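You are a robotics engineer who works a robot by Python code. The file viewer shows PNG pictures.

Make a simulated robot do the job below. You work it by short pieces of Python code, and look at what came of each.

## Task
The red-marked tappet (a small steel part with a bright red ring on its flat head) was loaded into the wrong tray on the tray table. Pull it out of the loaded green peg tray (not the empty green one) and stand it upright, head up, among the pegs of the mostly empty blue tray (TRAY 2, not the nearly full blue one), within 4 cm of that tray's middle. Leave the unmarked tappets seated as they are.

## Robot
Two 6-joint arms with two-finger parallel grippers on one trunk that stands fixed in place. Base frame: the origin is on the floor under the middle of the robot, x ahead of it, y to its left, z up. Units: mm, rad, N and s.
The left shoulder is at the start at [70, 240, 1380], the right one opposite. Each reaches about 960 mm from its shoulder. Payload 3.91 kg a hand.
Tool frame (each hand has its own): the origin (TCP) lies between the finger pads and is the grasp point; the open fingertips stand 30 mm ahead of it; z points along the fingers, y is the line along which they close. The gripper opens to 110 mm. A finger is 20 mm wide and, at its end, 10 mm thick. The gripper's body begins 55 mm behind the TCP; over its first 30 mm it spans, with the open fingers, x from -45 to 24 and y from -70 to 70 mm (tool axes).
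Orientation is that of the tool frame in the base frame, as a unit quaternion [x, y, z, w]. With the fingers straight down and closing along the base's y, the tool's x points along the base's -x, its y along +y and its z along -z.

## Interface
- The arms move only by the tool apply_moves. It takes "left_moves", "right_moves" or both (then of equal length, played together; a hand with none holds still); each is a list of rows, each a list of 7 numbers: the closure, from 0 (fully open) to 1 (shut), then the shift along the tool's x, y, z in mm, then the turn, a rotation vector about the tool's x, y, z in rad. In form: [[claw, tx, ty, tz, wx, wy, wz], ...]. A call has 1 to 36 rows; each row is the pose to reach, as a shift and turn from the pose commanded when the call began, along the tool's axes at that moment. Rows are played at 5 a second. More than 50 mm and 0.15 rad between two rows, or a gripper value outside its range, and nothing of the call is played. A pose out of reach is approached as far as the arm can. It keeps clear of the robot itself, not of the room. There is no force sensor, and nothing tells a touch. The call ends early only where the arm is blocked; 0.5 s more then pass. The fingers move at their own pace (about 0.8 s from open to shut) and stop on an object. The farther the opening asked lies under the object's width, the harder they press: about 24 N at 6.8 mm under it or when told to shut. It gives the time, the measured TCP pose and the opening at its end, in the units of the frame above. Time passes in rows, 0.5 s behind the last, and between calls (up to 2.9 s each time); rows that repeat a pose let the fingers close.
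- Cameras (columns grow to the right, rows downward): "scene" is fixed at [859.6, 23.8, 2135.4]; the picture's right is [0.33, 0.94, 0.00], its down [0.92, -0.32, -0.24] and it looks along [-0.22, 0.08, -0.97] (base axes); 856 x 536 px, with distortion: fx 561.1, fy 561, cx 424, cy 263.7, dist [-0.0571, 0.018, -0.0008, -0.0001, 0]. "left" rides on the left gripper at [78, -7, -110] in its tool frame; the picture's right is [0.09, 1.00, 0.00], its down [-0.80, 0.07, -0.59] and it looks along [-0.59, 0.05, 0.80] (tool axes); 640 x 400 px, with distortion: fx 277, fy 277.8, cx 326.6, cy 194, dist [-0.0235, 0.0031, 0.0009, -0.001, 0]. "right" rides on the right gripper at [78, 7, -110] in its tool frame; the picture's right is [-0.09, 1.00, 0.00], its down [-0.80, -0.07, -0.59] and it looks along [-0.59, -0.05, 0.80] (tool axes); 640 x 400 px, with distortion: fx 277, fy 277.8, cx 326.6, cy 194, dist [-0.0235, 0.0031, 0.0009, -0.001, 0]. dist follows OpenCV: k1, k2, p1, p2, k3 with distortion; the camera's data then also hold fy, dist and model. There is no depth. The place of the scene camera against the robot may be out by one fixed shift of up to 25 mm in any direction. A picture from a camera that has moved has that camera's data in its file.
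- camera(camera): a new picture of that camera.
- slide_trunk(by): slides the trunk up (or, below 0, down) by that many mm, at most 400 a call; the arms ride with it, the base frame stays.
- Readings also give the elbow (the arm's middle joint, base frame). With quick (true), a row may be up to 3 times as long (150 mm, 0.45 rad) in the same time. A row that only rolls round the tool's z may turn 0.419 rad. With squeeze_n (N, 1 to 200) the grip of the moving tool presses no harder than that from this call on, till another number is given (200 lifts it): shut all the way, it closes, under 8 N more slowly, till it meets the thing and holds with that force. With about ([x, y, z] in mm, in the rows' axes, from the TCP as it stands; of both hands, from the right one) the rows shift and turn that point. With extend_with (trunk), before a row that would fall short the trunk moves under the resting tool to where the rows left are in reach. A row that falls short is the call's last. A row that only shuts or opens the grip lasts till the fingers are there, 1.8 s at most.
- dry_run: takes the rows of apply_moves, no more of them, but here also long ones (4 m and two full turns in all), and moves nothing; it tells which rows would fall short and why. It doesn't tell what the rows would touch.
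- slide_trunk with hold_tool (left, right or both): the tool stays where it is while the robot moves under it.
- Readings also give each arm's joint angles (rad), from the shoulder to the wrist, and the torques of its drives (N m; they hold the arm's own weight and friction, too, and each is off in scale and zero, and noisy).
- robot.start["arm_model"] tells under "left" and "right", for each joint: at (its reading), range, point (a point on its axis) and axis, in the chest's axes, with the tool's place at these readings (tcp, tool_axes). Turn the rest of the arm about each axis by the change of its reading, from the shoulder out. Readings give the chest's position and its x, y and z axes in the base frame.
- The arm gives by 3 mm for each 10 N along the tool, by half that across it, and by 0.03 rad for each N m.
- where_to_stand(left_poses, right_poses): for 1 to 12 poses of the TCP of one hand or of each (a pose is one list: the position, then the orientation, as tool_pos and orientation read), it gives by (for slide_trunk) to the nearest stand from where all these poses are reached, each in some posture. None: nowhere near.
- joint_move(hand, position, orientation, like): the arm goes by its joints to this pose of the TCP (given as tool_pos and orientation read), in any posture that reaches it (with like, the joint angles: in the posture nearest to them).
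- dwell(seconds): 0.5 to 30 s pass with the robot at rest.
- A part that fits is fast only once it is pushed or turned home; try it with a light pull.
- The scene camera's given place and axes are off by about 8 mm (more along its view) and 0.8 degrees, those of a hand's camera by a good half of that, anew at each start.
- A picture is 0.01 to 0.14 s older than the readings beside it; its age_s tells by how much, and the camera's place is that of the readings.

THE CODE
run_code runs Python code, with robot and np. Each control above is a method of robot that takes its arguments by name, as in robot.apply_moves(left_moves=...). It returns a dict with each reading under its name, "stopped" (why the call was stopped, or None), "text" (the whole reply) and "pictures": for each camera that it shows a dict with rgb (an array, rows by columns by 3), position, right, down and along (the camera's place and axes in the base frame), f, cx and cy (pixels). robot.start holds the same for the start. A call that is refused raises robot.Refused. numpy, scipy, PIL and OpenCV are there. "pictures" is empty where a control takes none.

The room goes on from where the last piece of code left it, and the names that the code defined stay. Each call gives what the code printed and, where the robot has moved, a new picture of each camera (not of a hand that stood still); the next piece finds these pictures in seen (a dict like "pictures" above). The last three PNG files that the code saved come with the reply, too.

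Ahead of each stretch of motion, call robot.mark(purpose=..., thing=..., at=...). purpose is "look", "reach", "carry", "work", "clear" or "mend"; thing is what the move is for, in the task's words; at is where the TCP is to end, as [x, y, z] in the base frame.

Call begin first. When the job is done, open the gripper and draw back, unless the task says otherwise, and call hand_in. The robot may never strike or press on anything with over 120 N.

Request:
begin()

```text
The code runs in /workdir/runs/start0.
t: 0.0
left_tool_pos: [489.6, 520.1, 1218.6]
left_orientation: [-0.001, 1.0, 0.001, 0.0]
left_gripper_width: 110.2
left_joint angles: [-0.393, 2.162, 0.0, 1.834, 2.047, -1.04, 0.255]
left_joint torques: [18.53, 15.88, 0.15, -5.46, 0.06, 0.14, -0.09]
left_elbow: [176.0, 579.9, 1580.9]
right_tool_pos: [450.9, -377.9, 1294.9]
right_orientation: [0.0, 1.0, 0.0, -0.001]
right_gripper_width: 110.0
right_joint angles: [-0.253, 2.531, 0.0, 2.114, 2.351, -0.895, 0.389]
right_joint torques: [11.49, 10.93, 0.07, -4.18, 0.16, -0.08, 0.05]
right_elbow: [170.4, -475.7, 1700.2]
trunk travel left (down, up): [-875.0, 65.0]
chest position: [3.1, -0.1, 1379.3]
chest axes: [[1.0, 0.0, -0.0023], [0.0, 1.0, -0.0005], [0.0023, 0.0005, 1.0]]
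at 0 s; pictures: scene, right, left
```

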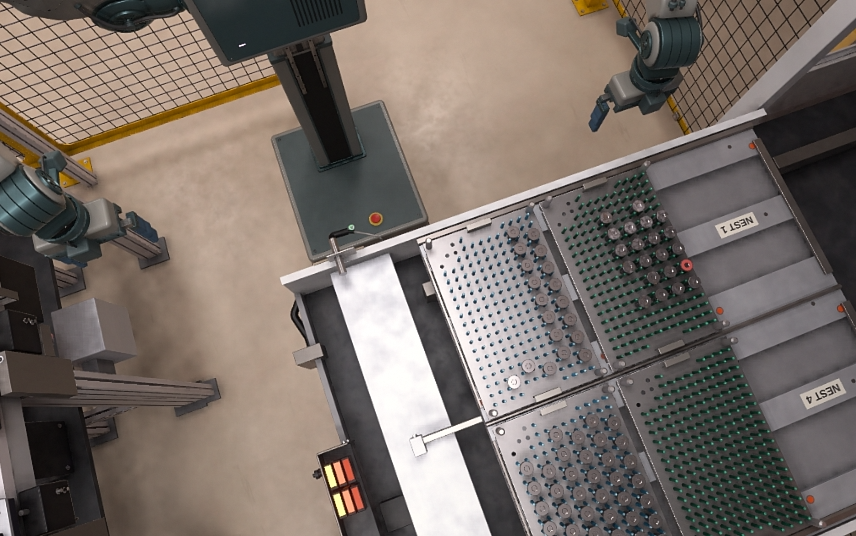

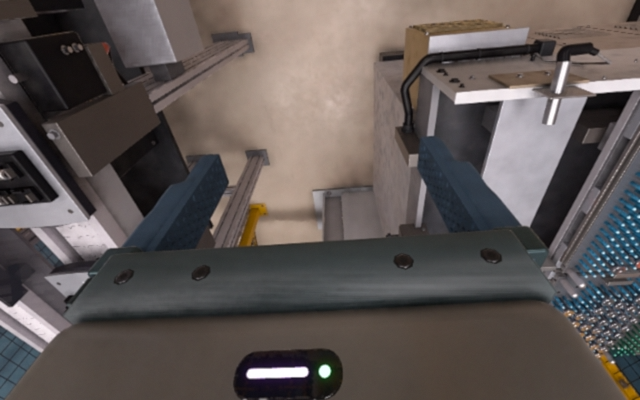

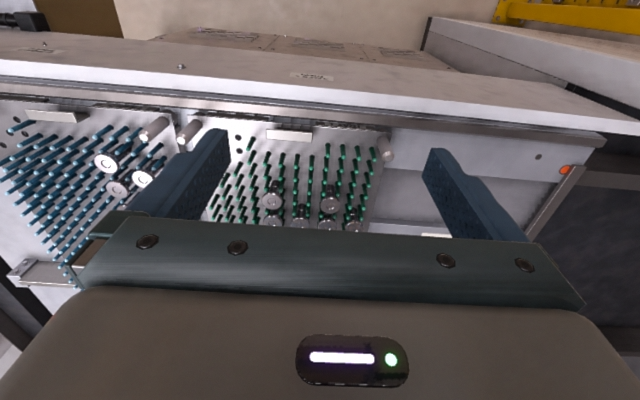

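```python
from PIL import Image
import cv2, os
print(robot.start.keys())
for k,v in robot.start['pictures'].items():
    print(k,{a:(b if a!='rgb' else b.shape) for a,b in v.items()})
print(robot.start['arm_model'])
P=robot.start['pictures']
im=Image.fromarray(P['scene']['rgb'])
im.crop((400,130,780,440)).resize((1520,1240),Image.LANCZOS).save('a.png')
Image.fromarray(P['left']['rgb']).crop((0,60,640,300)).resize((1920,720),Image.LANCZOS).save('b.png')
print(os.listdir('.'))
```

```text
dict_keys(['stopped', 'text', 't', 'left_tool_pos', 'left_orientation', 'left_gripper_width', 'left_joint angles', 'left_joint torques', 'left_elbow', 'right_tool_pos', 'right_orientation', 'right_gripper_width', 'right_joint angles', 'right_joint torques', 'right_elbow', 'trunk travel left (down, up)', 'chest position', 'chest axes', 'pictures', 'arm_model'])
scene {'position': array([ 859.6,   23.8, 2135.4]), 'right': array([0.3295, 0.9442, 0.    ]), 'down': array([ 0.9176, -0.3202, -0.2355]), 'along': array([-0.2224,  0.0776, -0.9719]), 'f': 561.1, 'cx': 424.0, 'cy': 263.7, 'fy': 561.0, 'dist': array([-0.0571,  0.018 , -0.0008, -0.0001,  0.    ]), 'model': 'radial', 'age_s': 0.056, 'rgb': (536, 856, 3)}
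right {'position': array([ 374. , -373.2, 1404.1]), 'right': array([0.0893, 0.996 , 0.0021]), 'down': array([ 0.8004, -0.073 ,  0.5951]), 'along': array([ 0.5928, -0.0514, -0.8037]), 'f': 277.0, 'cx': 326.6, 'cy': 194.0, 'fy': 277.8, 'dist': array([-0.0235,  0.0031,  0.0009, -0.001 ,  0.    ]), 'model': 'radial', 'age_s': 0.028, 'rgb': (400, 640, 3)}
left {'position': array([ 410.4,  513.6, 1328. ]), 'right': array([-9.100e-02,  9.959e-01,  6.000e-04]), 'down': array([0.8011, 0.0728, 0.5941]), 'along': array([ 0.5916,  0.0546, -0.8044]), 'f': 277.0, 'cx': 326.6, 'cy': 194.0, 'fy': 277.8, 'dist': array([-0.0235,  0.0031,  0.0009, -0.001 ,  0.    ]), 'model': 'radial', 'age_s': 0.047, 'rgb': (400, 640, 3)}
{'left': {'at': [-0.39322, 2.16159, 0.0, 1.83347, 2.04727, -1.04039, 0.25447], 'range': [[-1.15192, 2.96706], [-0.40143, 2.56563], [0.0, 0.0], [0.03491, 2.51327], [-2.86234, 2.86234], [-2.00713, 2.00713], [-3.00197, 3.00197]], 'point': [[66.8, 165.1, 0.9], [66.8, 239.3, 1.0], [92.9, 341.4, 64.4], [172.3, 579.7, 204.7], [277.7, 570.9, 154.9], [482.8, 518.2, 32.0], [483.1, 518.2, -23.0]], 'axis': [[0.0, -1.0, -0.0005], [0.9245, 0.0002, -0.3811], [0.0, 0.0, 0.0], [-0.3165, 0.5575, -0.7675], [-0.8377, 0.2154, 0.5019], [-0.2503, -0.9682, -0.0023], [-0.005, -0.0011, 1.0]], 'slides': [False, False, False, False, False, False, False], 'tcp': [483.7, 518.4, -158.0], 'tool_axes': [[-1.0, -0.0015, -0.005], [-0.0015, 1.0, 0.0011], [0.005, 0.0011, -1.0]]}, 'right': {'at': [-0.25255, 2.53073, 0.0, 2.11377, 2.35148, -0.89483, 0.38868], 'range': [[-1.15192, 2.96706], [-0.40143, 2.56563], [0.0, 0.0], [0.03491, 2.51327], [-2.86234, 2.86234], [-2.00713, 2.00713], [-3.00197, 3.00197]], 'point': [[66.8, -166.5, 0.8], [66.8, -240.7, 0.7], [91.7, -311.3, 98.3], [169.3, -476.0, 321.0], [266.3,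 -451.7, 260.4], [443.7, -379.1, 108.2], [444.0, -379.0, 53.2]], 'axis': [[0.0, -1.0, -0.0005], [-0.9688, -0.0001, 0.2477], [0.0, 0.0, 0.0], [0.1421, 0.8189, 0.5561], [0.7247, 0.2967, -0.6219], [0.3791, -0.9254, 0.0003], [0.0046, 0.0015, -1.0]], 'slides': [False, False, False, False, False, False, False], 'tcp': [444.6, -378.8, -81.8], 'tool_axes': [[-1.0, -0.0001, -0.0046], [-0.0001, 1.0, 0.0015], [0.0046, 0.0015, -1.0]]}}
['now.json', '.link', '.new', 'a.png', '.mark', '.shown', 'printed.txt', 'pics', 'b.png']
at 0 s; pictures: a.png, b.png
```

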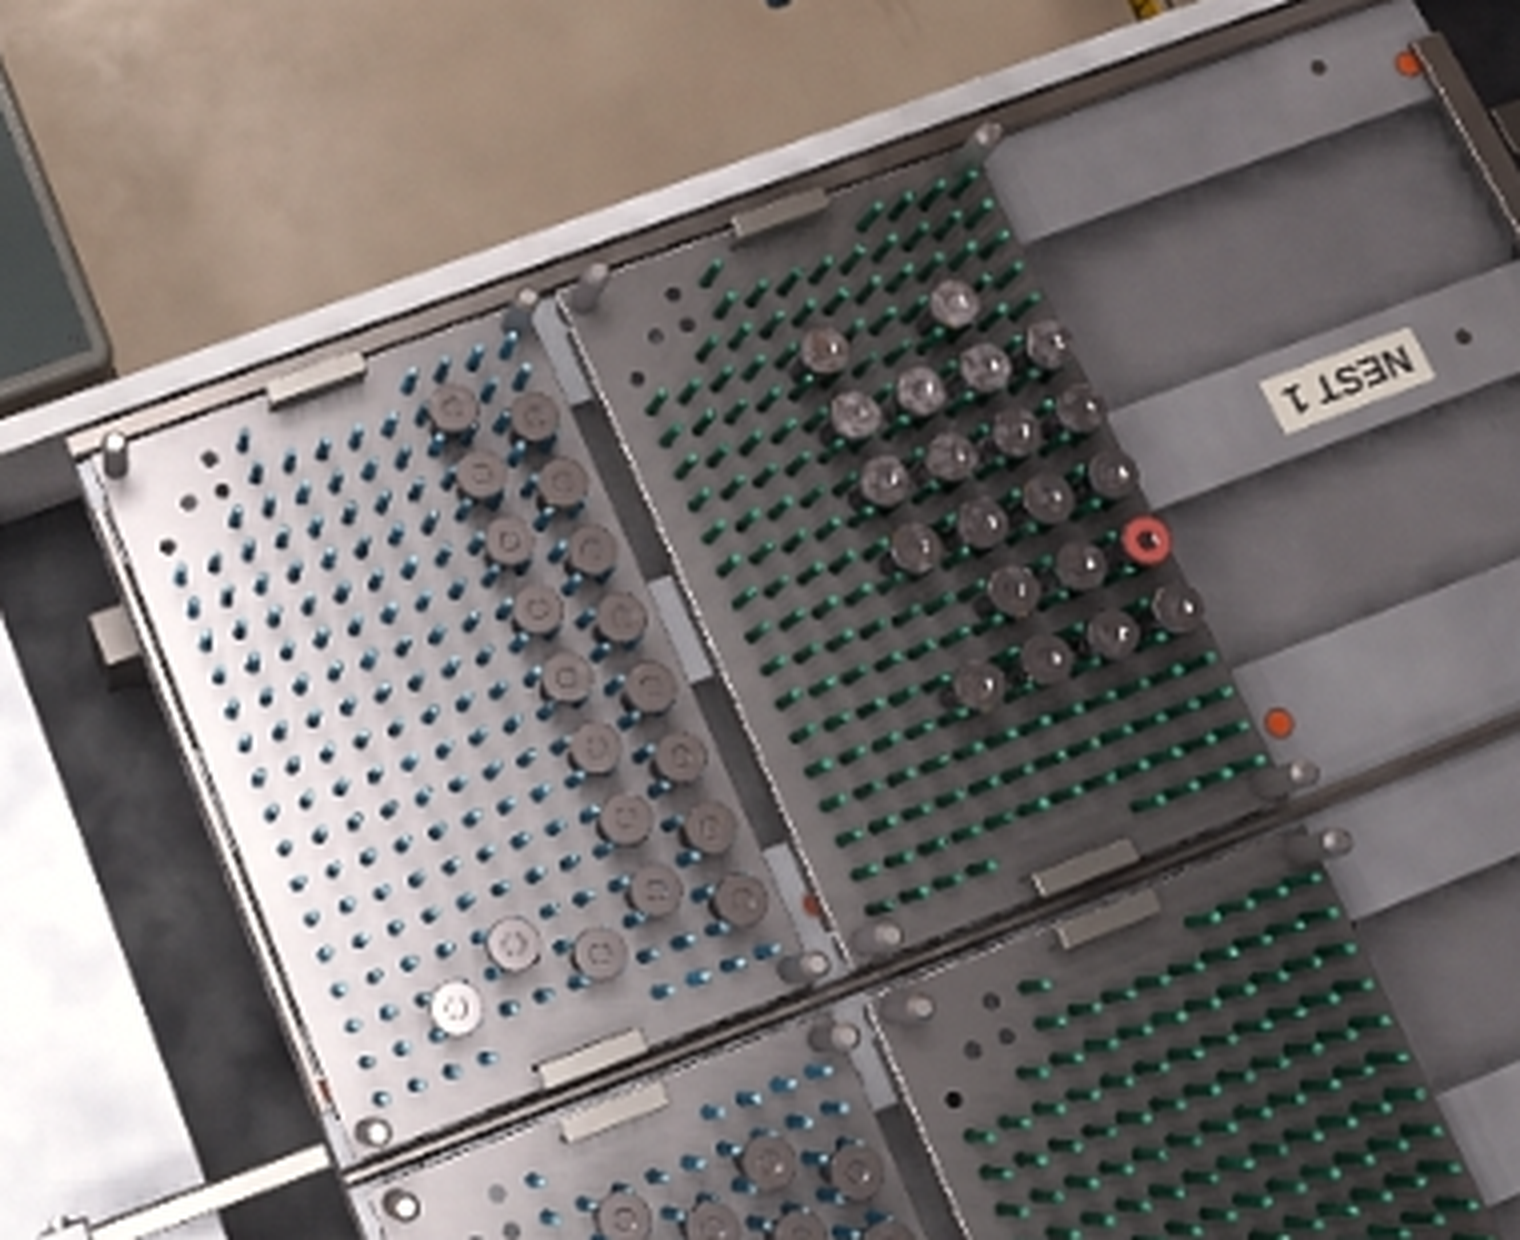

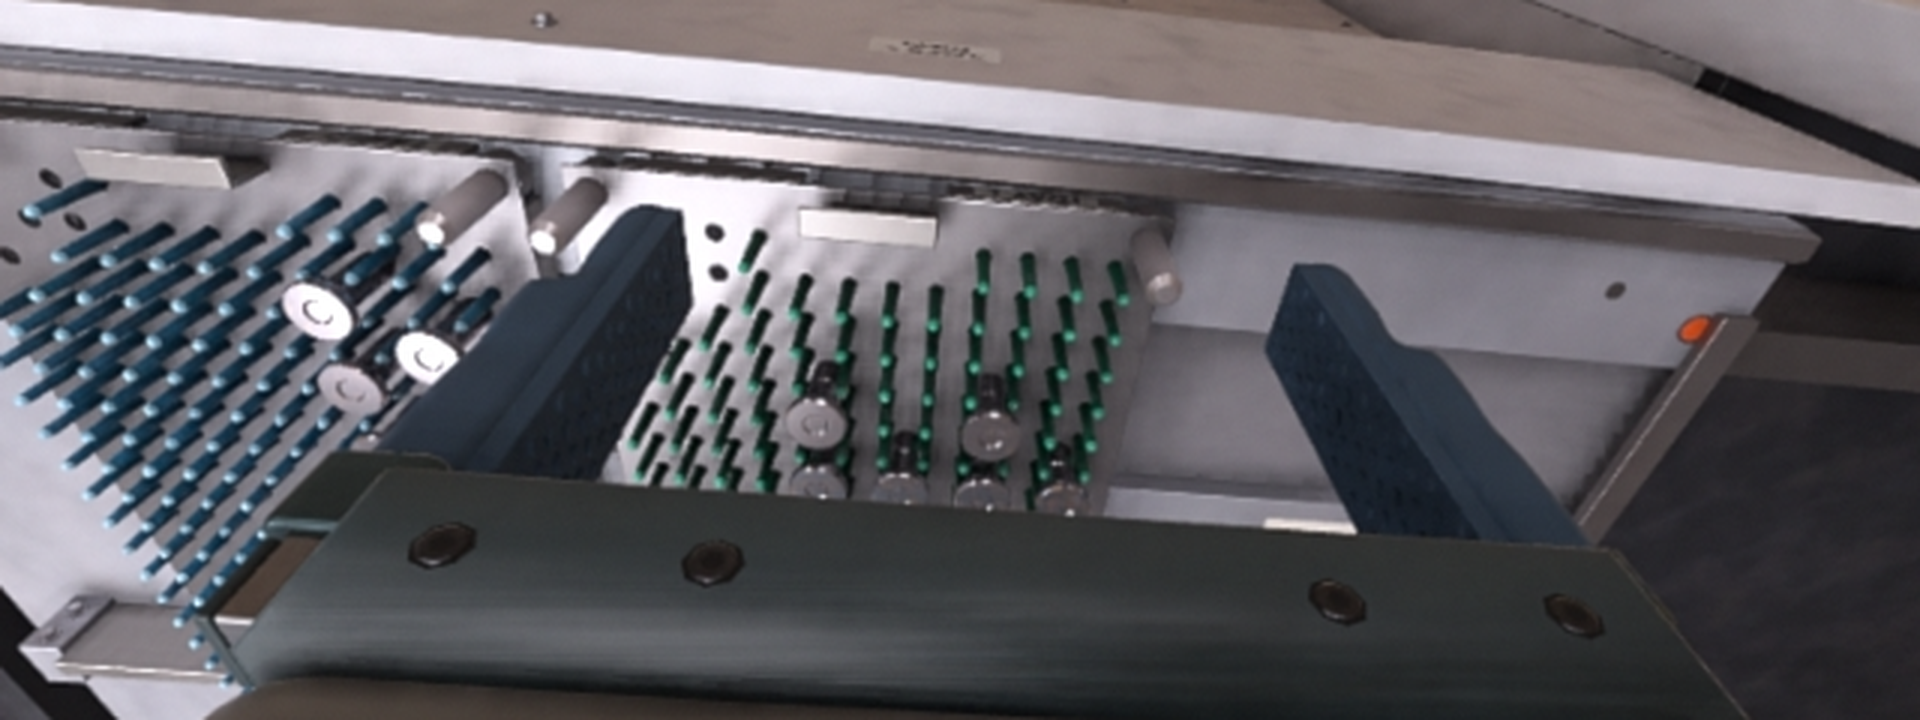

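```python
from scipy.spatial.transform import Rotation as Rot
def KD(c): 
    return np.array([[c['f'],0,c['cx']],[0,c['fy'],c['cy']],[0,0,1.]]),np.array(c['dist'],float)
def Rc(c):
    R=np.array([c['right'],c['down'],c['along']],float).T
    u,s,vt=np.linalg.svd(R); return u@vt
def ray(c,uv):
    K,D=KD(c)
    n=cv2.undistortPoints(np.array(uv,float).reshape(-1,1,2),K,D).reshape(-1,2)
    d=np.c_[n,np.ones(len(n))]@Rc(c).T
    d/=np.linalg.norm(d,axis=1)[:,None]
    return d[0] if np.ndim(uv)==1 else d
def proj(c,X):
    K,D=KD(c)
    X=np.array(X,float); one=X.ndim==1
    Xc=(X.reshape(-1,3)-c['position'])@Rc(c)
    p=cv2.projectPoints(Xc,np.zeros(3),np.zeros(3),K,D)[0].reshape(-1,2)
    return p[0] if one else p
def onz(c,uv,z):
    d=ray(c,uv); p=np.array(c['position'])
    if d.ndim==1: return p+d*(z-p[2])/d[2]
    return p+d*((z-p[2])/d[:,2])[:,None]
def tri(obs):
    A=np.zeros((3,3));b=np.zeros(3)
    for c,uv in obs:
        d=ray(c,uv);M=np.eye(3)-np.outer(d,d);A+=M;b+=M@c['position']
    X=np.linalg.solve(A,b)
    return X,[np.round(proj(c,X)-uv,1) for c,uv in obs]
S0=P['scene'];L0=P['left'];R0=P['right']
def s(x,y): return np.array([400+(x+.5)/4-.5,130+(y+.5)/4-.5])
def l(x,y): return np.array([(x+.5)/3-.5,60+(y+.5)/3-.5])
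pairs={'g1':(s(825,350),l(816,423)),'g2':(s(955,303),l(990,434)),'b1':(s(454,409),l(318,310)),'b2':(s(534,416),l(427,355)),'b3':(s(481,474),l(351,387)),
'postB':(s(527,298),l(430,232)),'postG':(s(597,275),l(544,240)),'postG2':(s(989,134),l(1162,287)),'orange':(s(1408,64),l(1696,329)),'hole':(s(1318,67),l(1615,291)),
'h1':(s(673,294),l(714,232)),'h2':(s(687,324),l(717,272)),'hb1':(s(209,458),l(50,178)),'hb2':(s(222,490),l(73,221)),'peg':(s(717,263),l(746,265)),'peg2':(s(243,433),l(31,212))}
for k,(a,b) in pairs.items():
    X,e=tri([(S0,a),(L0,b)]);print(k,X.round(1),e)
```

```text
g1 [ 636.1  476.7 1057.4] [array([-7.5, -0.9]), array([9.4, 7.2])]
g2 [ 636.8  550.6 1054.4] [array([-7.6,  0.5]), array([9.4, 6.5])]
b1 [ 598.5  290.5 1059.9] [array([-6.5, -3.9]), array([12.4,  9.4])]
b2 [ 615.7  325.9 1059.8] [array([-7. , -3.4]), array([11.5,  8.9])]
b3 [ 634.6  290.1 1059.3] [array([-6.9, -3.6]), array([11.7,  8.5])]
postB [ 558.5  345.7 1066. ] [array([-6.1, -3.5]), array([11.8, 10.2])]
postG [ 558.9  383.7 1064.2] [array([-6.3, -3.1]), array([11. ,  9.9])]
postG2 [ 559.1  607.9 1053.9] [array([-6.7,  1.1]), array([10.2,  6.1])]
orange [586.  896.2 985.2] [array([-3.8,  3.3]), array([8.8, 1. ])]
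hole [570.4 844.4 985.4] [array([-4.3,  3.3]), array([9.2, 1.4])]
h1 [ 571.5  430.9 1021.8] [array([-6.6, -2.3]), array([9.2, 8.6])]
h2 [ 589.4  430.8 1021.9] [array([-6.8, -2.2]), array([9.2, 8.2])]
hb1 [ 571.3  173.6 1021.8] [array([-5.4, -4.8]), array([13.7, 10. ])]
hb2 [ 589.5  173.5 1022.2] [array([-5.7, -4.8]), array([13.5,  9.6])]
peg [ 570.7  449.3 1047.5] [array([-6.6, -1.9]), array([9.5, 8.5])]
peg2 [ 571.7  190.4 1049.2] [array([-5.4, -4.7]), array([14.6, 10.2])]
at 0 s; pictures: none, as the robot has not moved
```

```python
def crop(c,box,k,name=None,pts=None):
    im=Image.fromarray(c['rgb']).crop(box).resize(((box[2]-box[0])*k,(box[3]-box[1])*k),Image.BICUBIC)
    if pts is not None:
        a=np.array(im)
        for p in np.array(pts).reshape(-1,2):
            q=((p[0]+.5-box[0])*k-.5,(p[1]+.5-box[1])*k-.5)
            cv2.circle(a,(int(round(q[0])),int(round(q[1]))),2,(255,255,0),-1)
        im=Image.fromarray(a)
    if name: im.save(name)
    return im
def pose(r,h='left'): return np.array(r[h+'_tool_pos'],float),Rot.from_quat(r[h+'_orientation']).as_matrix()
p0,Rt0=pose(robot.start)
F=np.array([[sx*10,sy*y,30] for sx in(-1,1) for sy in (-1,1) for y in (55,65)])
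pp=proj(L0,F@Rt0.T+p0);print(pp.round(1))
crop(L0,(170,110,480,240),5,'a.png',pp)
crop(L0,(60,110,200,230),10,'b.png')
crop(S0,(630,220,730,320),12,'c.png')
```

```text
[[230.5 168.7]
 [213.3 167.4]
 [413.8 182.7]
 [429.8 183.9]
 [226.4 137.3]
 [207.8 135.8]
 [423.5 153.5]
 [440.5 154.9]]
at 0 s; pictures: a.png, b.png, c.png
```

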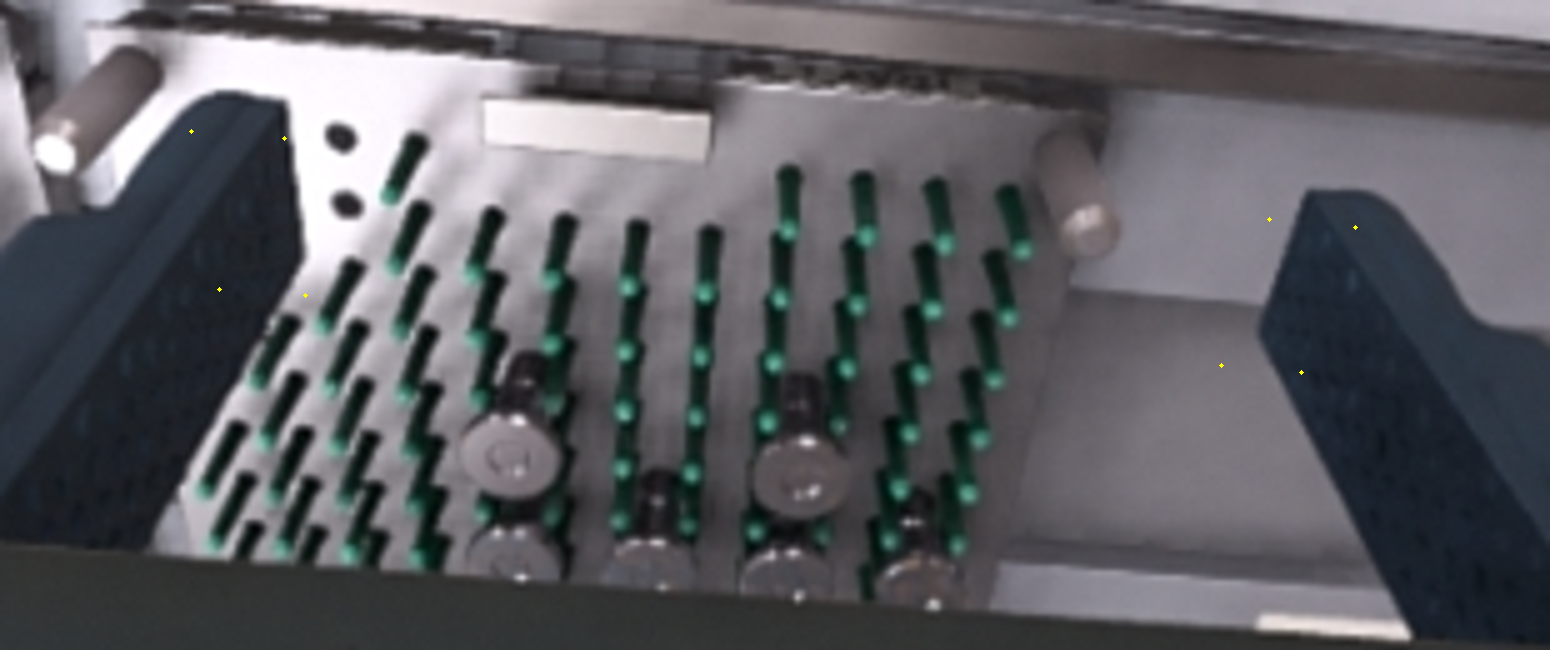

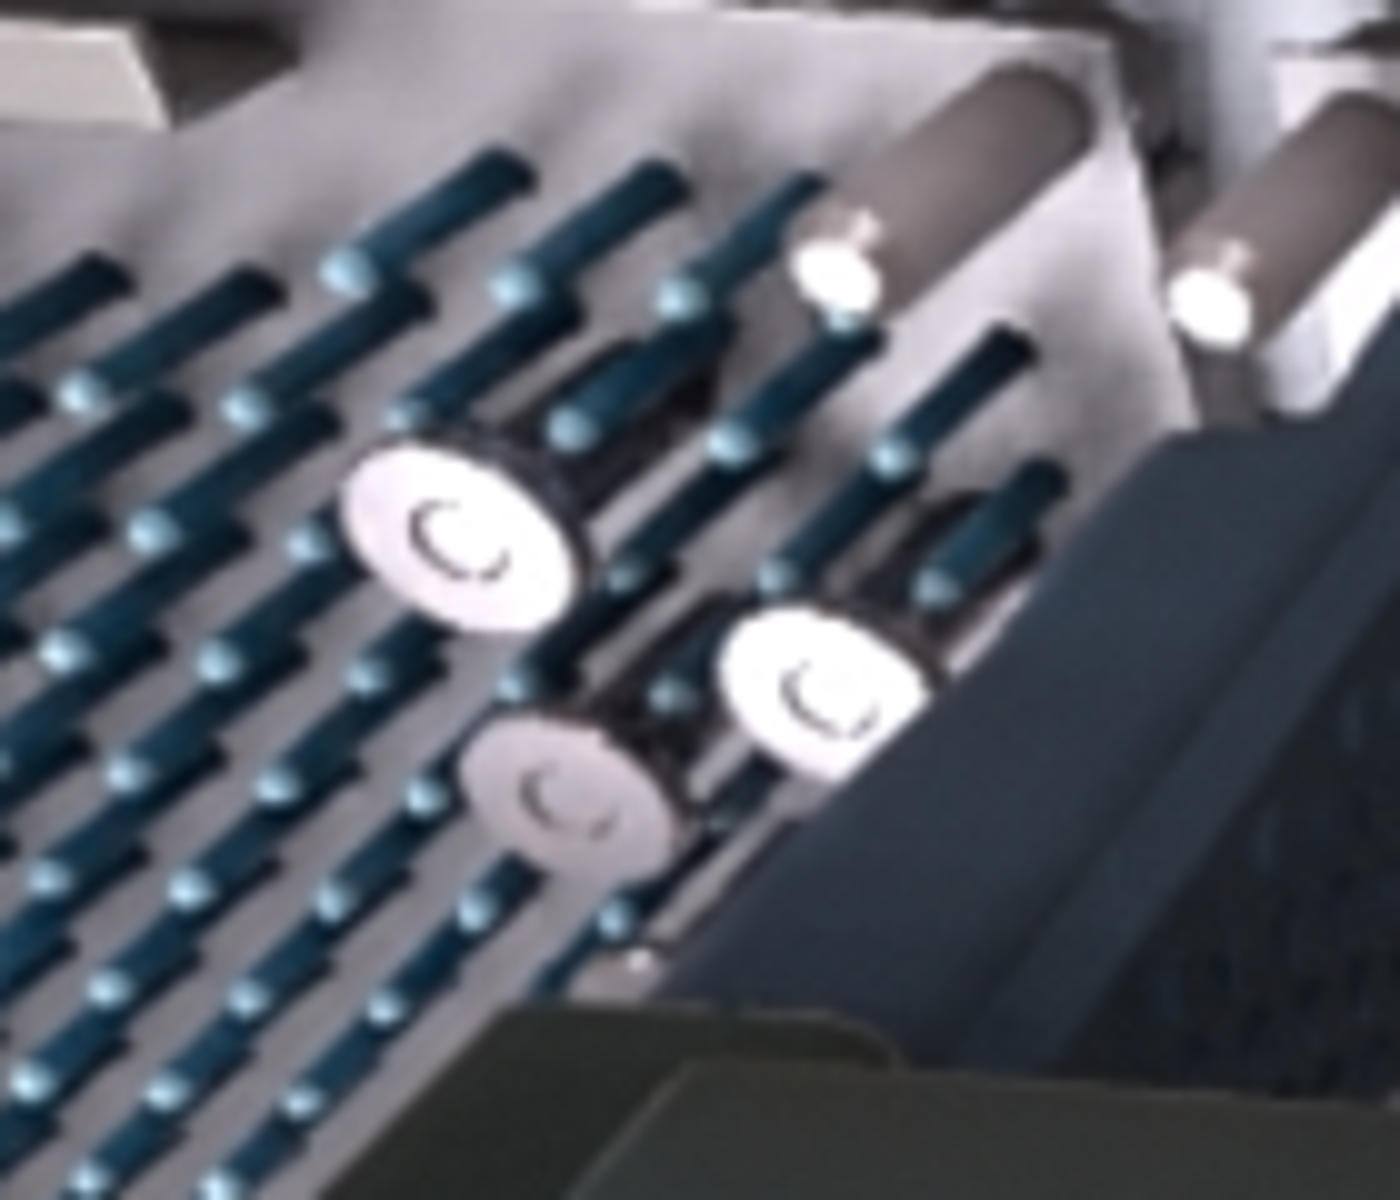

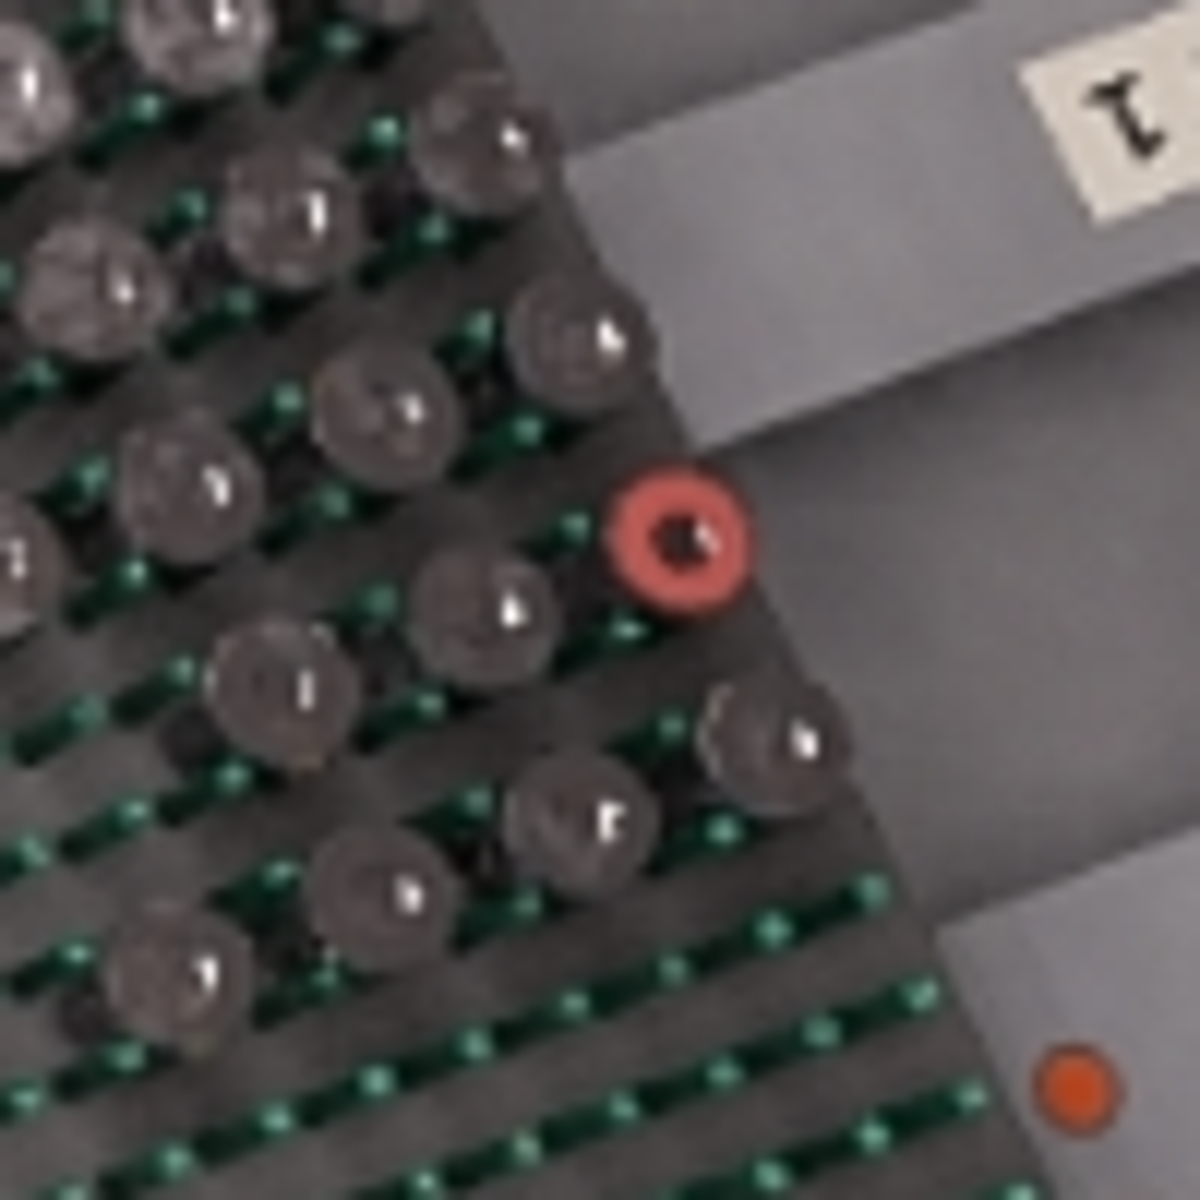

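```python
red_px=np.array([630+(681+.5)/12-.5,220+(540+.5)/12-.5])
g2=s(955,303)
d=onz(S0,red_px,1056)-onz(S0,g2,1056); print(d, onz(S0,red_px,1056), onz(L0,l(990,434),1056))
red0=onz(L0,l(990,434),1056)+d; print('red',red0)
Rdown=np.diag([-1.,1,-1])
def Rtool(yaw,tilt):
    return Rot.from_euler('z',yaw,degrees=True).as_matrix()@Rot.from_euler('y',-tilt,degrees=True).as_matrix()@Rdown
print(Rtool(45,15).round(3))
cmd={'p':p0.copy(),'R':Rt0.copy(),'c':0.}
def row(p,R,c):
    return [float(c)]+list(map(float,cmd['R'].T@(p-cmd['p'])))+list(map(float,Rot.from_matrix(cmd['R'].T@R).as_rotvec()))
for tilt in (0,8,12,15,20):
    R=Rtool(45,tilt); tip=red0+[0,0,-7]; g=tip-30*R[:,2]
    r=robot.dry_run(left_moves=[row(g-80*R[:,2],R,.65),row(g,R,.65),row(g+[0,0,60],R,.65),row(g+[-65,-345,60],R,.65),row(g+[-65,-345,0],R,.65)])
    print(tilt,r['text'])
```

```text
[146.15840835  40.21139212   0.        ] [ 787.52664232  605.29496777 1056.        ] [ 626.10470656  537.34954445 1056.        ]
red [ 772.2631149   577.56093657 1056.        ]
[[-0.683 -0.707  0.183]
 [-0.683  0.707  0.183]
 [-0.259  0.    -0.966]]
0 left hand would fall short: row 1, 2, 3, 4, 5 (row 1: joint 2 at its end (1 is at the shoulder); short by 117.0 mm and 0.314 rad; the last pose is in reach with the trunk moved by 50.0 mm; with extend_with the robot looks for a place from which the rows are in reach)
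8 left hand would fall short: row 1, 2, 3, 4, 5 (row 1: joint 2 at its end (1 is at the shoulder); short by 102.0 mm and 0.279 rad; the last pose is in reach with the trunk moved by 50.0 mm; with extend_with the robot looks for a place from which the rows are in reach)
12 left hand would fall short: row 1, 2, 3, 4, 5 (row 1: joint 2 at its end (1 is at the shoulder); short by 94.0 mm and 0.279 rad; another posture of the arm reaches the last pose; with extend_with the robot looks for a place from which the rows are in reach)
15 left hand would fall short: row 1, 2, 3, 4, 5 (row 1: joint 2 at its end (1 is at the shoulder); short by 91.0 mm and 0.279 rad; another posture of the arm reaches the last pose; with extend_with the robot looks for a place from which the rows are in reach)
20 left hand would fall short: row 1, 2, 3, 4, 5 (row 1: joint 2 at its end (1 is at the shoulder); short by 84.0 mm and 0.262 rad; another posture of the arm reaches the last pose; with extend_with the robot looks for a place from which the rows are in reach)
at 0 s; pictures: scene
```

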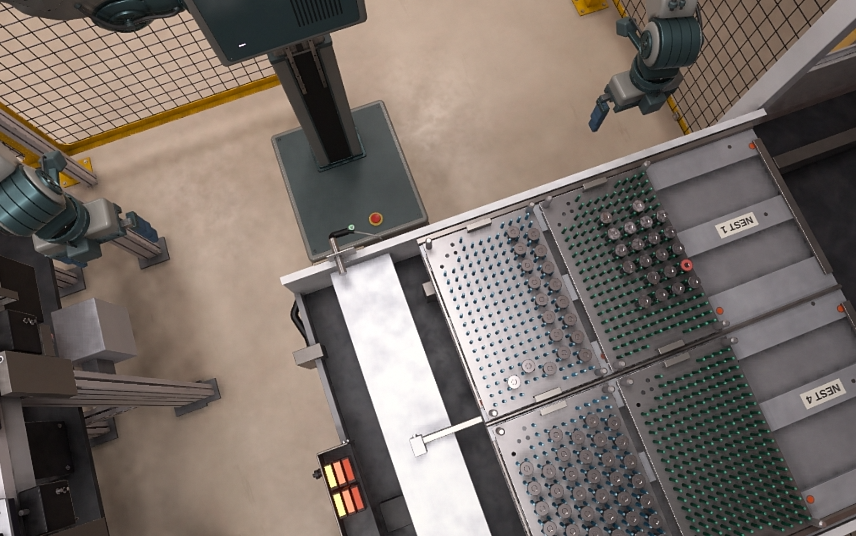

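```python
from scipy.optimize import least_squares
AM=robot.start['arm_model']['left']
chest_p=np.array(robot.start['chest position']);chest_R=np.array(robot.start['chest axes']).T
def fk(q,cp=None):
    cp=chest_p if cp is None else cp
    R=np.eye(3);t=np.zeros(3);pts=[]
    for i in range(7):
        a=np.array(AM['axis'][i]);p=np.array(AM['point'][i])
        pts.append(R@p+t)
        if np.linalg.norm(a)<.5: continue
        Ri=Rot.from_rotvec(a/np.linalg.norm(a)*(q[i]-AM['at'][i])).as_matrix()
        t=t+R@(p-Ri@p);R=R@Ri
    return chest_R@(R@AM['tcp']+t)+cp, chest_R@R@np.array(AM['tool_axes']).T, np.array(pts)@chest_R.T+cp
q0=np.array(robot.start['left_joint angles']);print(fk(q0))
idx=[0,1,3,4,5,6];lo=np.array(AM['range'])[idx,0];hi=np.array(AM['range'])[idx,1]
def full(x): q=np.zeros(7);q[idx]=x;return q
def ik(p,R,qi,cp=None):
    def f(x):
        a,b,_=fk(full(x),cp);return np.r_[a-p,200*Rot.from_matrix(b@R.T).as_rotvec()]
    r=least_squares(f,np.clip(np.array(qi)[idx],lo+1e-3,hi-1e-3),bounds=(lo,hi));return full(r.x),np.linalg.norm(r.fun)
rng=np.random.default_rng(0)
def allik(p,R,cp=None):
    out=[]
    for i in range(25):
        q,e=ik(p,R,full(rng.uniform(lo,hi)),cp)
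        if e<.5 and all(np.abs(q-o).max()>.05 for o in out): out.append(q)
    return out
for yaw,tilt in ((45,8),(45,12),(45,15),(-45,15)):
    R=Rtool(yaw,tilt); tip=red0+[0,0,-7]; g=tip-30*R[:,2]
    for nm,p in (('hover',g-80*R[:,2]),('grasp',g),('blue',g+[-65,-345,0])):
        for q in allik(p,R): print(yaw,tilt,nm,q.round(2),fk(q)[2][3].round())
for uv in [(680,115),(690,135),(600,10),(625,20),(0,100),(270,82),(60,152)]: print(uv,onz(S0,uv,0).round())
for uv in [(765,112),(283,280),(745,105)]: print(uv,onz(S0,uv,1050).round())
crop(S0,(540,0,856,220),5,'a.png')
```

```text
(array([ 486.46607597,  518.05289016, 1220.04445108]), array([[-1.00001070e+00, -1.32758788e-03,  3.06100714e-03],
       [-1.33136893e-03,  1.00000053e+00,  9.36183577e-04],
       [-3.06060308e-03,  9.39611689e-04, -1.00001075e+00]]), array([[  69.90207   ,  165.00045   , 1379.96381   ],
       [  69.90228616,  239.2005    , 1380.02671003],
       [  96.15021918,  341.30410028, 1443.36007768],
       [ 175.87953767,  579.60868702, 1583.46610891],
       [ 281.15623907,  570.73496736, 1533.41829558],
       [ 485.93451826,  517.88402004, 1410.04639563],
       [ 486.1278313 ,  517.87499266, 1355.04576556]]))
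45 8 hover [ 1.18  0.45  0.    0.66  0.12 -1.75  0.4 ] [ 418.  419. 1257.]
45 8 grasp [ 1.17  0.44  0.    0.45  0.11 -1.53  0.39] [ 419.  414. 1255.]
45 12 hover [ 1.09  0.45  0.    0.82  0.13 -1.76  0.43] [ 406.  419. 1228.]
45 12 grasp [ 1.08  0.44  0.    0.62  0.12 -1.55  0.42] [ 406.  415. 1224.]
45 12 blue [ 0.74 -0.08  0.    1.39 -0.23 -1.98  0.73] [ 359.  207. 1090.]
45 15 hover [ 1.04  0.46  0.    0.92  0.12 -1.76  0.45] [ 397.  420. 1210.]
45 15 grasp [ 1.03  0.44  0.    0.71  0.12 -1.54  0.44] [ 397.  415. 1206.]
45 15 blue [ 0.72 -0.1   0.    1.42 -0.29 -1.95  0.71] [ 353.  199. 1085.]
45 15 blue [ 0.72 -0.1   0.    1.42  2.85  1.95 -2.43] [ 353.  199. 1085.]
-45 15 hover [ 1.25  0.56  0.    0.46  0.42 -1.68 -1.25] [ 406.  457. 1290.]
-45 15 hover [ 1.25  0.56  0.    0.46 -2.72  1.68  1.89] [ 406.  457. 1290.]
-45 15 blue [ 0.71  0.07  0.    1.43  0.26 -1.95 -0.71] [ 353.  268. 1084.]
(680, 115) [ 116. 1436.    0.]
(690, 135) [ 214. 1436.    0.]
(600, 10) [-472. 1323.    0.]
(625, 20) [-389. 1408.    0.]
(0, 100) [ -929. -1308.     0.]
(270, 82) [-604. -165.    0.]
(60, 152) [ -591. -1095.     0.]
(765, 112) [ 535.  925. 1050.]
(283, 280) [ 551. -165. 1050.]
(745, 105) [ 506.  890. 1050.]
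at 0 s; pictures: a.png
```

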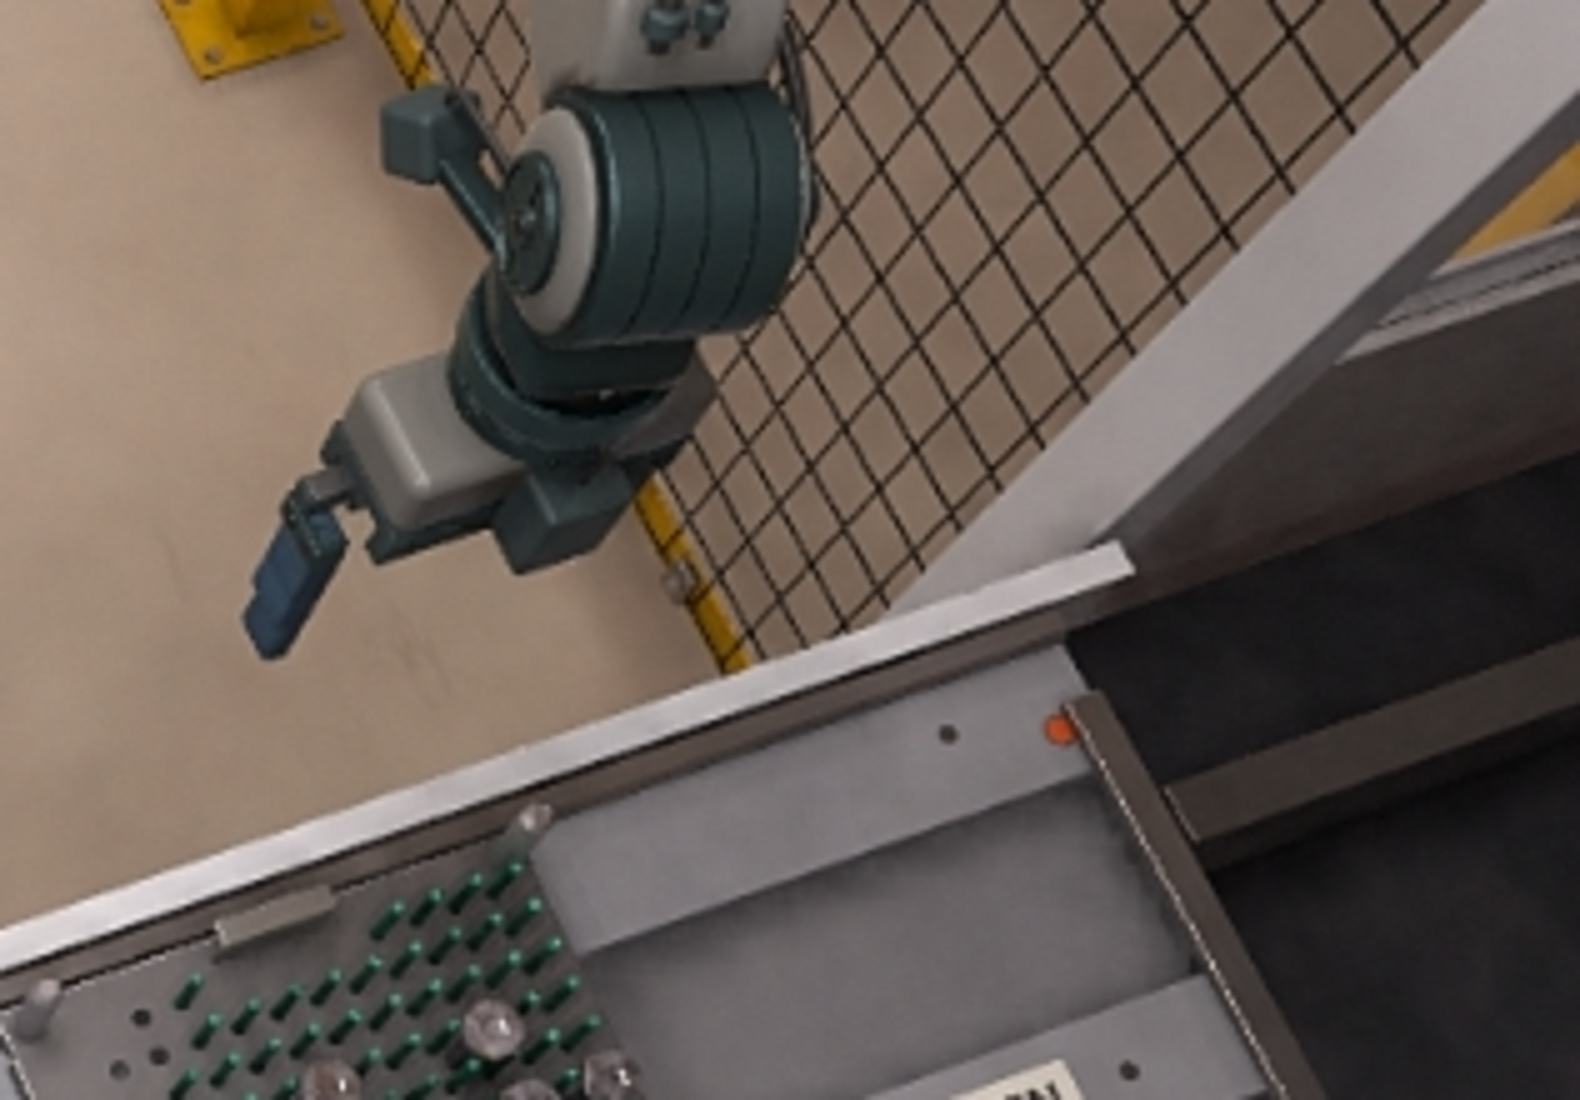

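```python
cb=np.mean([onz(S0,s(*u),1066) for u in [(113,441),(527,298),(815,964),(376,1133)]],0)-(onz(S0,g2,1056)-onz(L0,l(990,434),1056));print('blue mid',cb)
qg=np.array([1.03,.44,0,.71,.12,-1.54,.44]);qb=np.array([.72,-.1,0,1.42,-.29,-1.95,.71])
for dz in (0,30,60):
  cp=chest_p+[0,0,dz]
  for tilt in (10,13,16,20):
    R=Rtool(45,tilt); tip=red0+[0,0,-7]; g=tip-30*R[:,2]
    q,e=ik(g,R,qg,cp); out=f'dz {dz} tilt {tilt} grasp e{e:.1f} j4 {q[3]:.2f} |'
    for yaw in (45,0):
        R=Rtool(yaw,tilt)
        for lift in (0,60):
            b=np.r_[cb[:2],1049+lift]-30*R[:,2]
            q,e=ik(b,R,qb,cp); out+=f' y{yaw} l{lift}: e{e:.1f} j6 {q[5]:.2f} el {fk(q,cp)[2][3][2]:.0f};'
    print(out)
R=Rtool(45,15); g=red0+[0,0,-7]-30*R[:,2]
qh,e=ik(g-80*R[:,2],R,qg)
for a in np.linspace(0,1,11):
    p,Rr,pts=fk(q0+(qh-q0)*a); print(round(a,1),p.round(),Rr[:,2].round(2),pts[3].round(),pts[5].round())
```

```text
blue mid [ 732.2015344   218.46577478 1066.        ]
dz 0 tilt 10 grasp e0.0 j4 0.54 | y45 l0: e0.0 j6 -1.94 el 1112; y45 l60: e10.8 j6 -2.01 el 1133; y0 l0: e0.0 j6 -1.92 el 1103; y0 l60: e6.3 j6 -2.01 el 1125;
dz 0 tilt 13 grasp e0.0 j4 0.65 | y45 l0: e0.0 j6 -1.92 el 1106; y45 l60: e4.6 j6 -2.01 el 1129; y0 l0: e0.0 j6 -1.89 el 1094; y0 l60: e0.0 j6 -2.00 el 1119;
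dz 0 tilt 16 grasp e0.0 j4 0.74 | y45 l0: e0.0 j6 -1.89 el 1101; y45 l60: e0.0 j6 -2.00 el 1124; y0 l0: e0.0 j6 -1.85 el 1086; y0 l60: e0.0 j6 -1.97 el 1110;
dz 0 tilt 20 grasp e0.0 j4 0.84 | y45 l0: e0.0 j6 -1.84 el 1093; y45 l60: e0.0 j6 -1.95 el 1117; y0 l0: e0.0 j6 -1.80 el 1076; y0 l60: e0.0 j6 -1.92 el 1099;
dz 30 tilt 10 grasp e0.0 j4 0.48 | y45 l0: e0.0 j6 -1.88 el 1133; y45 l60: e0.0 j6 -2.00 el 1154; y0 l0: e0.0 j6 -1.86 el 1123; y0 l60: e0.0 j6 -1.98 el 1144;
dz 30 tilt 13 grasp e0.0 j4 0.60 | y45 l0: e0.0 j6 -1.85 el 1127; y45 l60: e0.0 j6 -1.97 el 1148; y0 l0: e0.0 j6 -1.82 el 1115; y0 l60: e0.0 j6 -1.95 el 1136;
dz 30 tilt 16 grasp e0.0 j4 0.69 | y45 l0: e0.0 j6 -1.83 el 1121; y45 l60: e0.0 j6 -1.94 el 1142; y0 l0: e0.0 j6 -1.79 el 1106; y0 l60: e0.0 j6 -1.91 el 1127;
dz 30 tilt 20 grasp e0.0 j4 0.80 | y45 l0: e0.0 j6 -1.78 el 1114; y45 l60: e0.0 j6 -1.90 el 1134; y0 l0: e0.0 j6 -1.74 el 1096; y0 l60: e0.0 j6 -1.86 el 1117;
dz 60 tilt 10 grasp e0.0 j4 0.38 | y45 l0: e0.0 j6 -1.82 el 1154; y45 l60: e0.0 j6 -1.94 el 1172; y0 l0: e0.0 j6 -1.79 el 1145; y0 l60: e0.0 j6 -1.92 el 1163;
dz 60 tilt 13 grasp e0.0 j4 0.52 | y45 l0: e0.0 j6 -1.79 el 1148; y45 l60: e0.0 j6 -1.92 el 1166; y0 l0: e0.0 j6 -1.76 el 1136; y0 l60: e0.0 j6 -1.89 el 1154;
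dz 60 tilt 16 grasp e0.0 j4 0.63 | y45 l0: e0.0 j6 -1.76 el 1143; y45 l60: e0.0 j6 -1.89 el 1161; y0 l0: e0.0 j6 -1.72 el 1128; y0 l60: e0.0 j6 -1.85 el 1146;
dz 60 tilt 20 grasp e0.0 j4 0.74 | y45 l0: e0.0 j6 -1.72 el 1136; y45 l60: e0.0 j6 -1.84 el 1153; y0 l0: e0.0 j6 -1.67 el 1118; y0 l60: e0.0 j6 -1.80 el 1136;
0.0 [ 486.  518. 1220.] [ 0.  0. -1.] [ 176.  580. 1583.] [ 486.  518. 1410.]
0.1 [ 503.  586. 1245.] [ 0.15  0.06 -0.99] [ 131.  613. 1537.] [ 473.  575. 1432.]
0.2 [ 510.  650. 1256.] [ 0.27  0.12 -0.96] [ 101.  636. 1479.] [ 459.  628. 1438.]
0.3 [ 513.  705. 1253.] [ 0.34  0.17 -0.92] [  89.  648. 1413.] [ 448.  672. 1428.]
0.4 [ 519.  745. 1234.] [ 0.38  0.22 -0.9 ] [  96.  647. 1347.] [ 447.  704. 1405.]
0.5 [ 534.  767. 1205.] [ 0.38  0.24 -0.89] [ 122.  635. 1286.] [ 461.  721. 1374.]
0.6 [ 560.  767. 1172.] [ 0.36  0.24 -0.9 ] [ 165.  611. 1235.] [ 491.  721. 1342.]
0.7 [ 599.  745. 1143.] [ 0.33  0.23 -0.92] [ 219.  577. 1200.] [ 537.  701. 1317.]
0.8 [ 648.  700. 1127.] [ 0.28  0.2  -0.94] [ 280.  532. 1184.] [ 594.  661. 1305.]
0.9 [ 701.  636. 1130.] [ 0.23  0.18 -0.95] [ 341.  480. 1187.] [ 657.  602. 1311.]
1.0 [ 752.  557. 1155.] [ 0.18  0.18 -0.97] [ 397.  420. 1210.] [ 717.  523. 1339.]
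at 0 s; pictures: none, as the robot has not moved
```

```python
crop(L0,(380,0,640,200),6,'a.png')
def s5(x,y): return np.array([540+(x+.5)/5-.5,(y+.5)/5-.5])
for u in [(895,605),(1480,5),(1095,535),(1578,95),(1340,360),(1578,140)]:
    print(u,[onz(S0,s5(*u),z).round() for z in (900,1050,1200,1350)])
```

```text
(895, 605) [array([474., 926., 900.]), array([ 521.,  817., 1050.]), array([ 568.,  707., 1200.]), array([ 614.,  597., 1350.])]
(1480, 5) [array([ 259., 1392.,  900.]), array([ 332., 1226., 1050.]), array([ 405., 1060., 1200.]), array([ 478.,  894., 1350.])]
(1095, 535) [array([ 472., 1041.,  900.]), array([ 519.,  918., 1050.]), array([ 566.,  794., 1200.]), array([ 613.,  671., 1350.])]
(1578, 95) [array([ 325., 1414.,  900.]), array([ 390., 1245., 1050.]), array([ 455., 1077., 1200.]), array([ 520.,  908., 1350.])]
(1340, 360) [array([ 424., 1211.,  900.]), array([ 477., 1067., 1050.]), array([ 530.,  923., 1200.]), array([ 583.,  779., 1350.])]
(1578, 140) [array([ 349., 1400.,  900.]), array([ 411., 1233., 1050.]), array([ 473., 1066., 1200.]), array([ 535.,  899., 1350.])]
at 0 s; pictures: a.png
```

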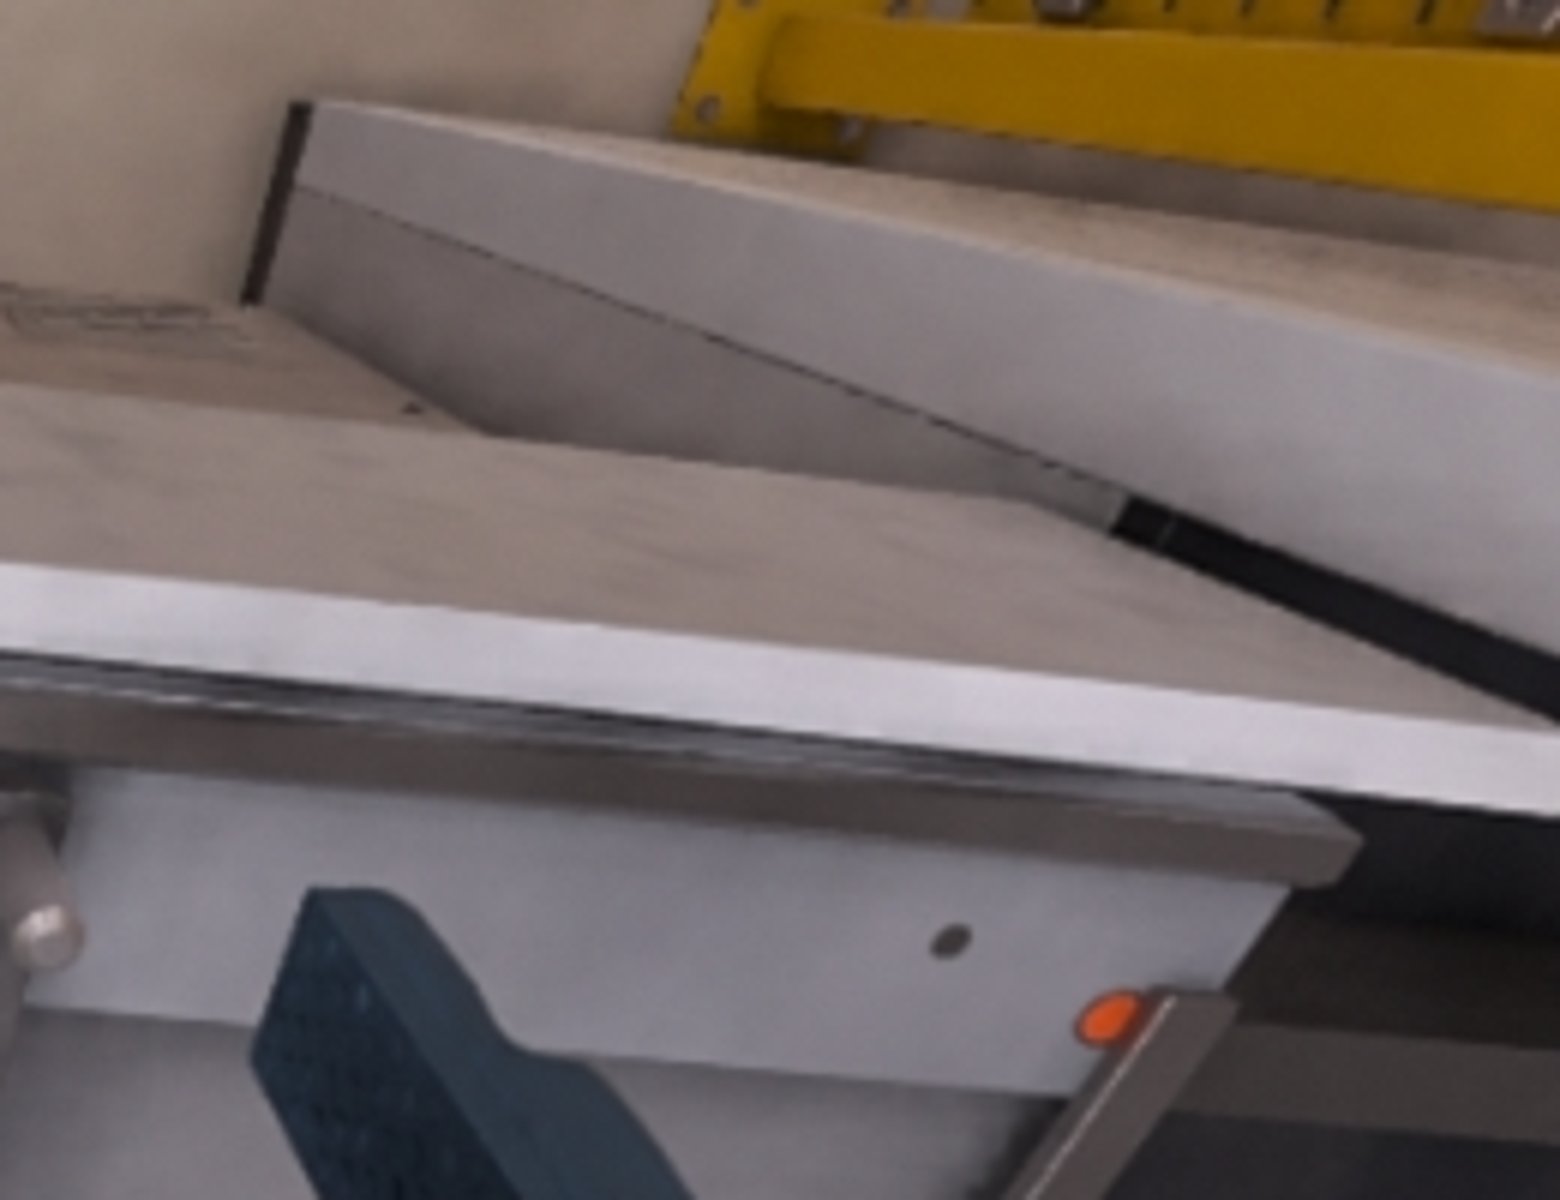

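```python
def l6(x,y): return np.array([380+(x+.5)/6-.5,(y+.5)/6-.5])
for u in [(292,103),(275,183),(242,303)]: print(onz(L0,l6(*u),0).round())
# front wall top edges: left cam vs scene
for z in (1000,1030,1060,1090):
    print(z,onz(L0,l6(780,640),z).round(),onz(L0,l6(780,730),z).round(),onz(S0,s5(600,720),z).round(),onz(S0,s5(600,760),z).round())
print('ref', onz(L0,l(714,232),1021).round(), onz(S0,s(673,294),1021).round())
```

```text
[454. 937.   0.]
[502. 939.   0.]
[578. 937.   0.]
1000 [ 501.  744. 1000.] [ 519.  753. 1000.] [ 513.  700. 1000.] [ 531.  691. 1000.]
1030 [ 492.  723. 1030.] [ 509.  731. 1030.] [ 522.  682. 1030.] [ 539.  674. 1030.]
1060 [ 484.  702. 1060.] [ 499.  709. 1060.] [ 531.  664. 1060.] [ 548.  656. 1060.]
1090 [ 476.  681. 1090.] [ 489.  687. 1090.] [ 541.  646. 1090.] [ 557.  638. 1090.]
ref [ 561.  421. 1021.] [ 581.  442. 1021.]
at 0 s; pictures: none, as the robot has not moved
```

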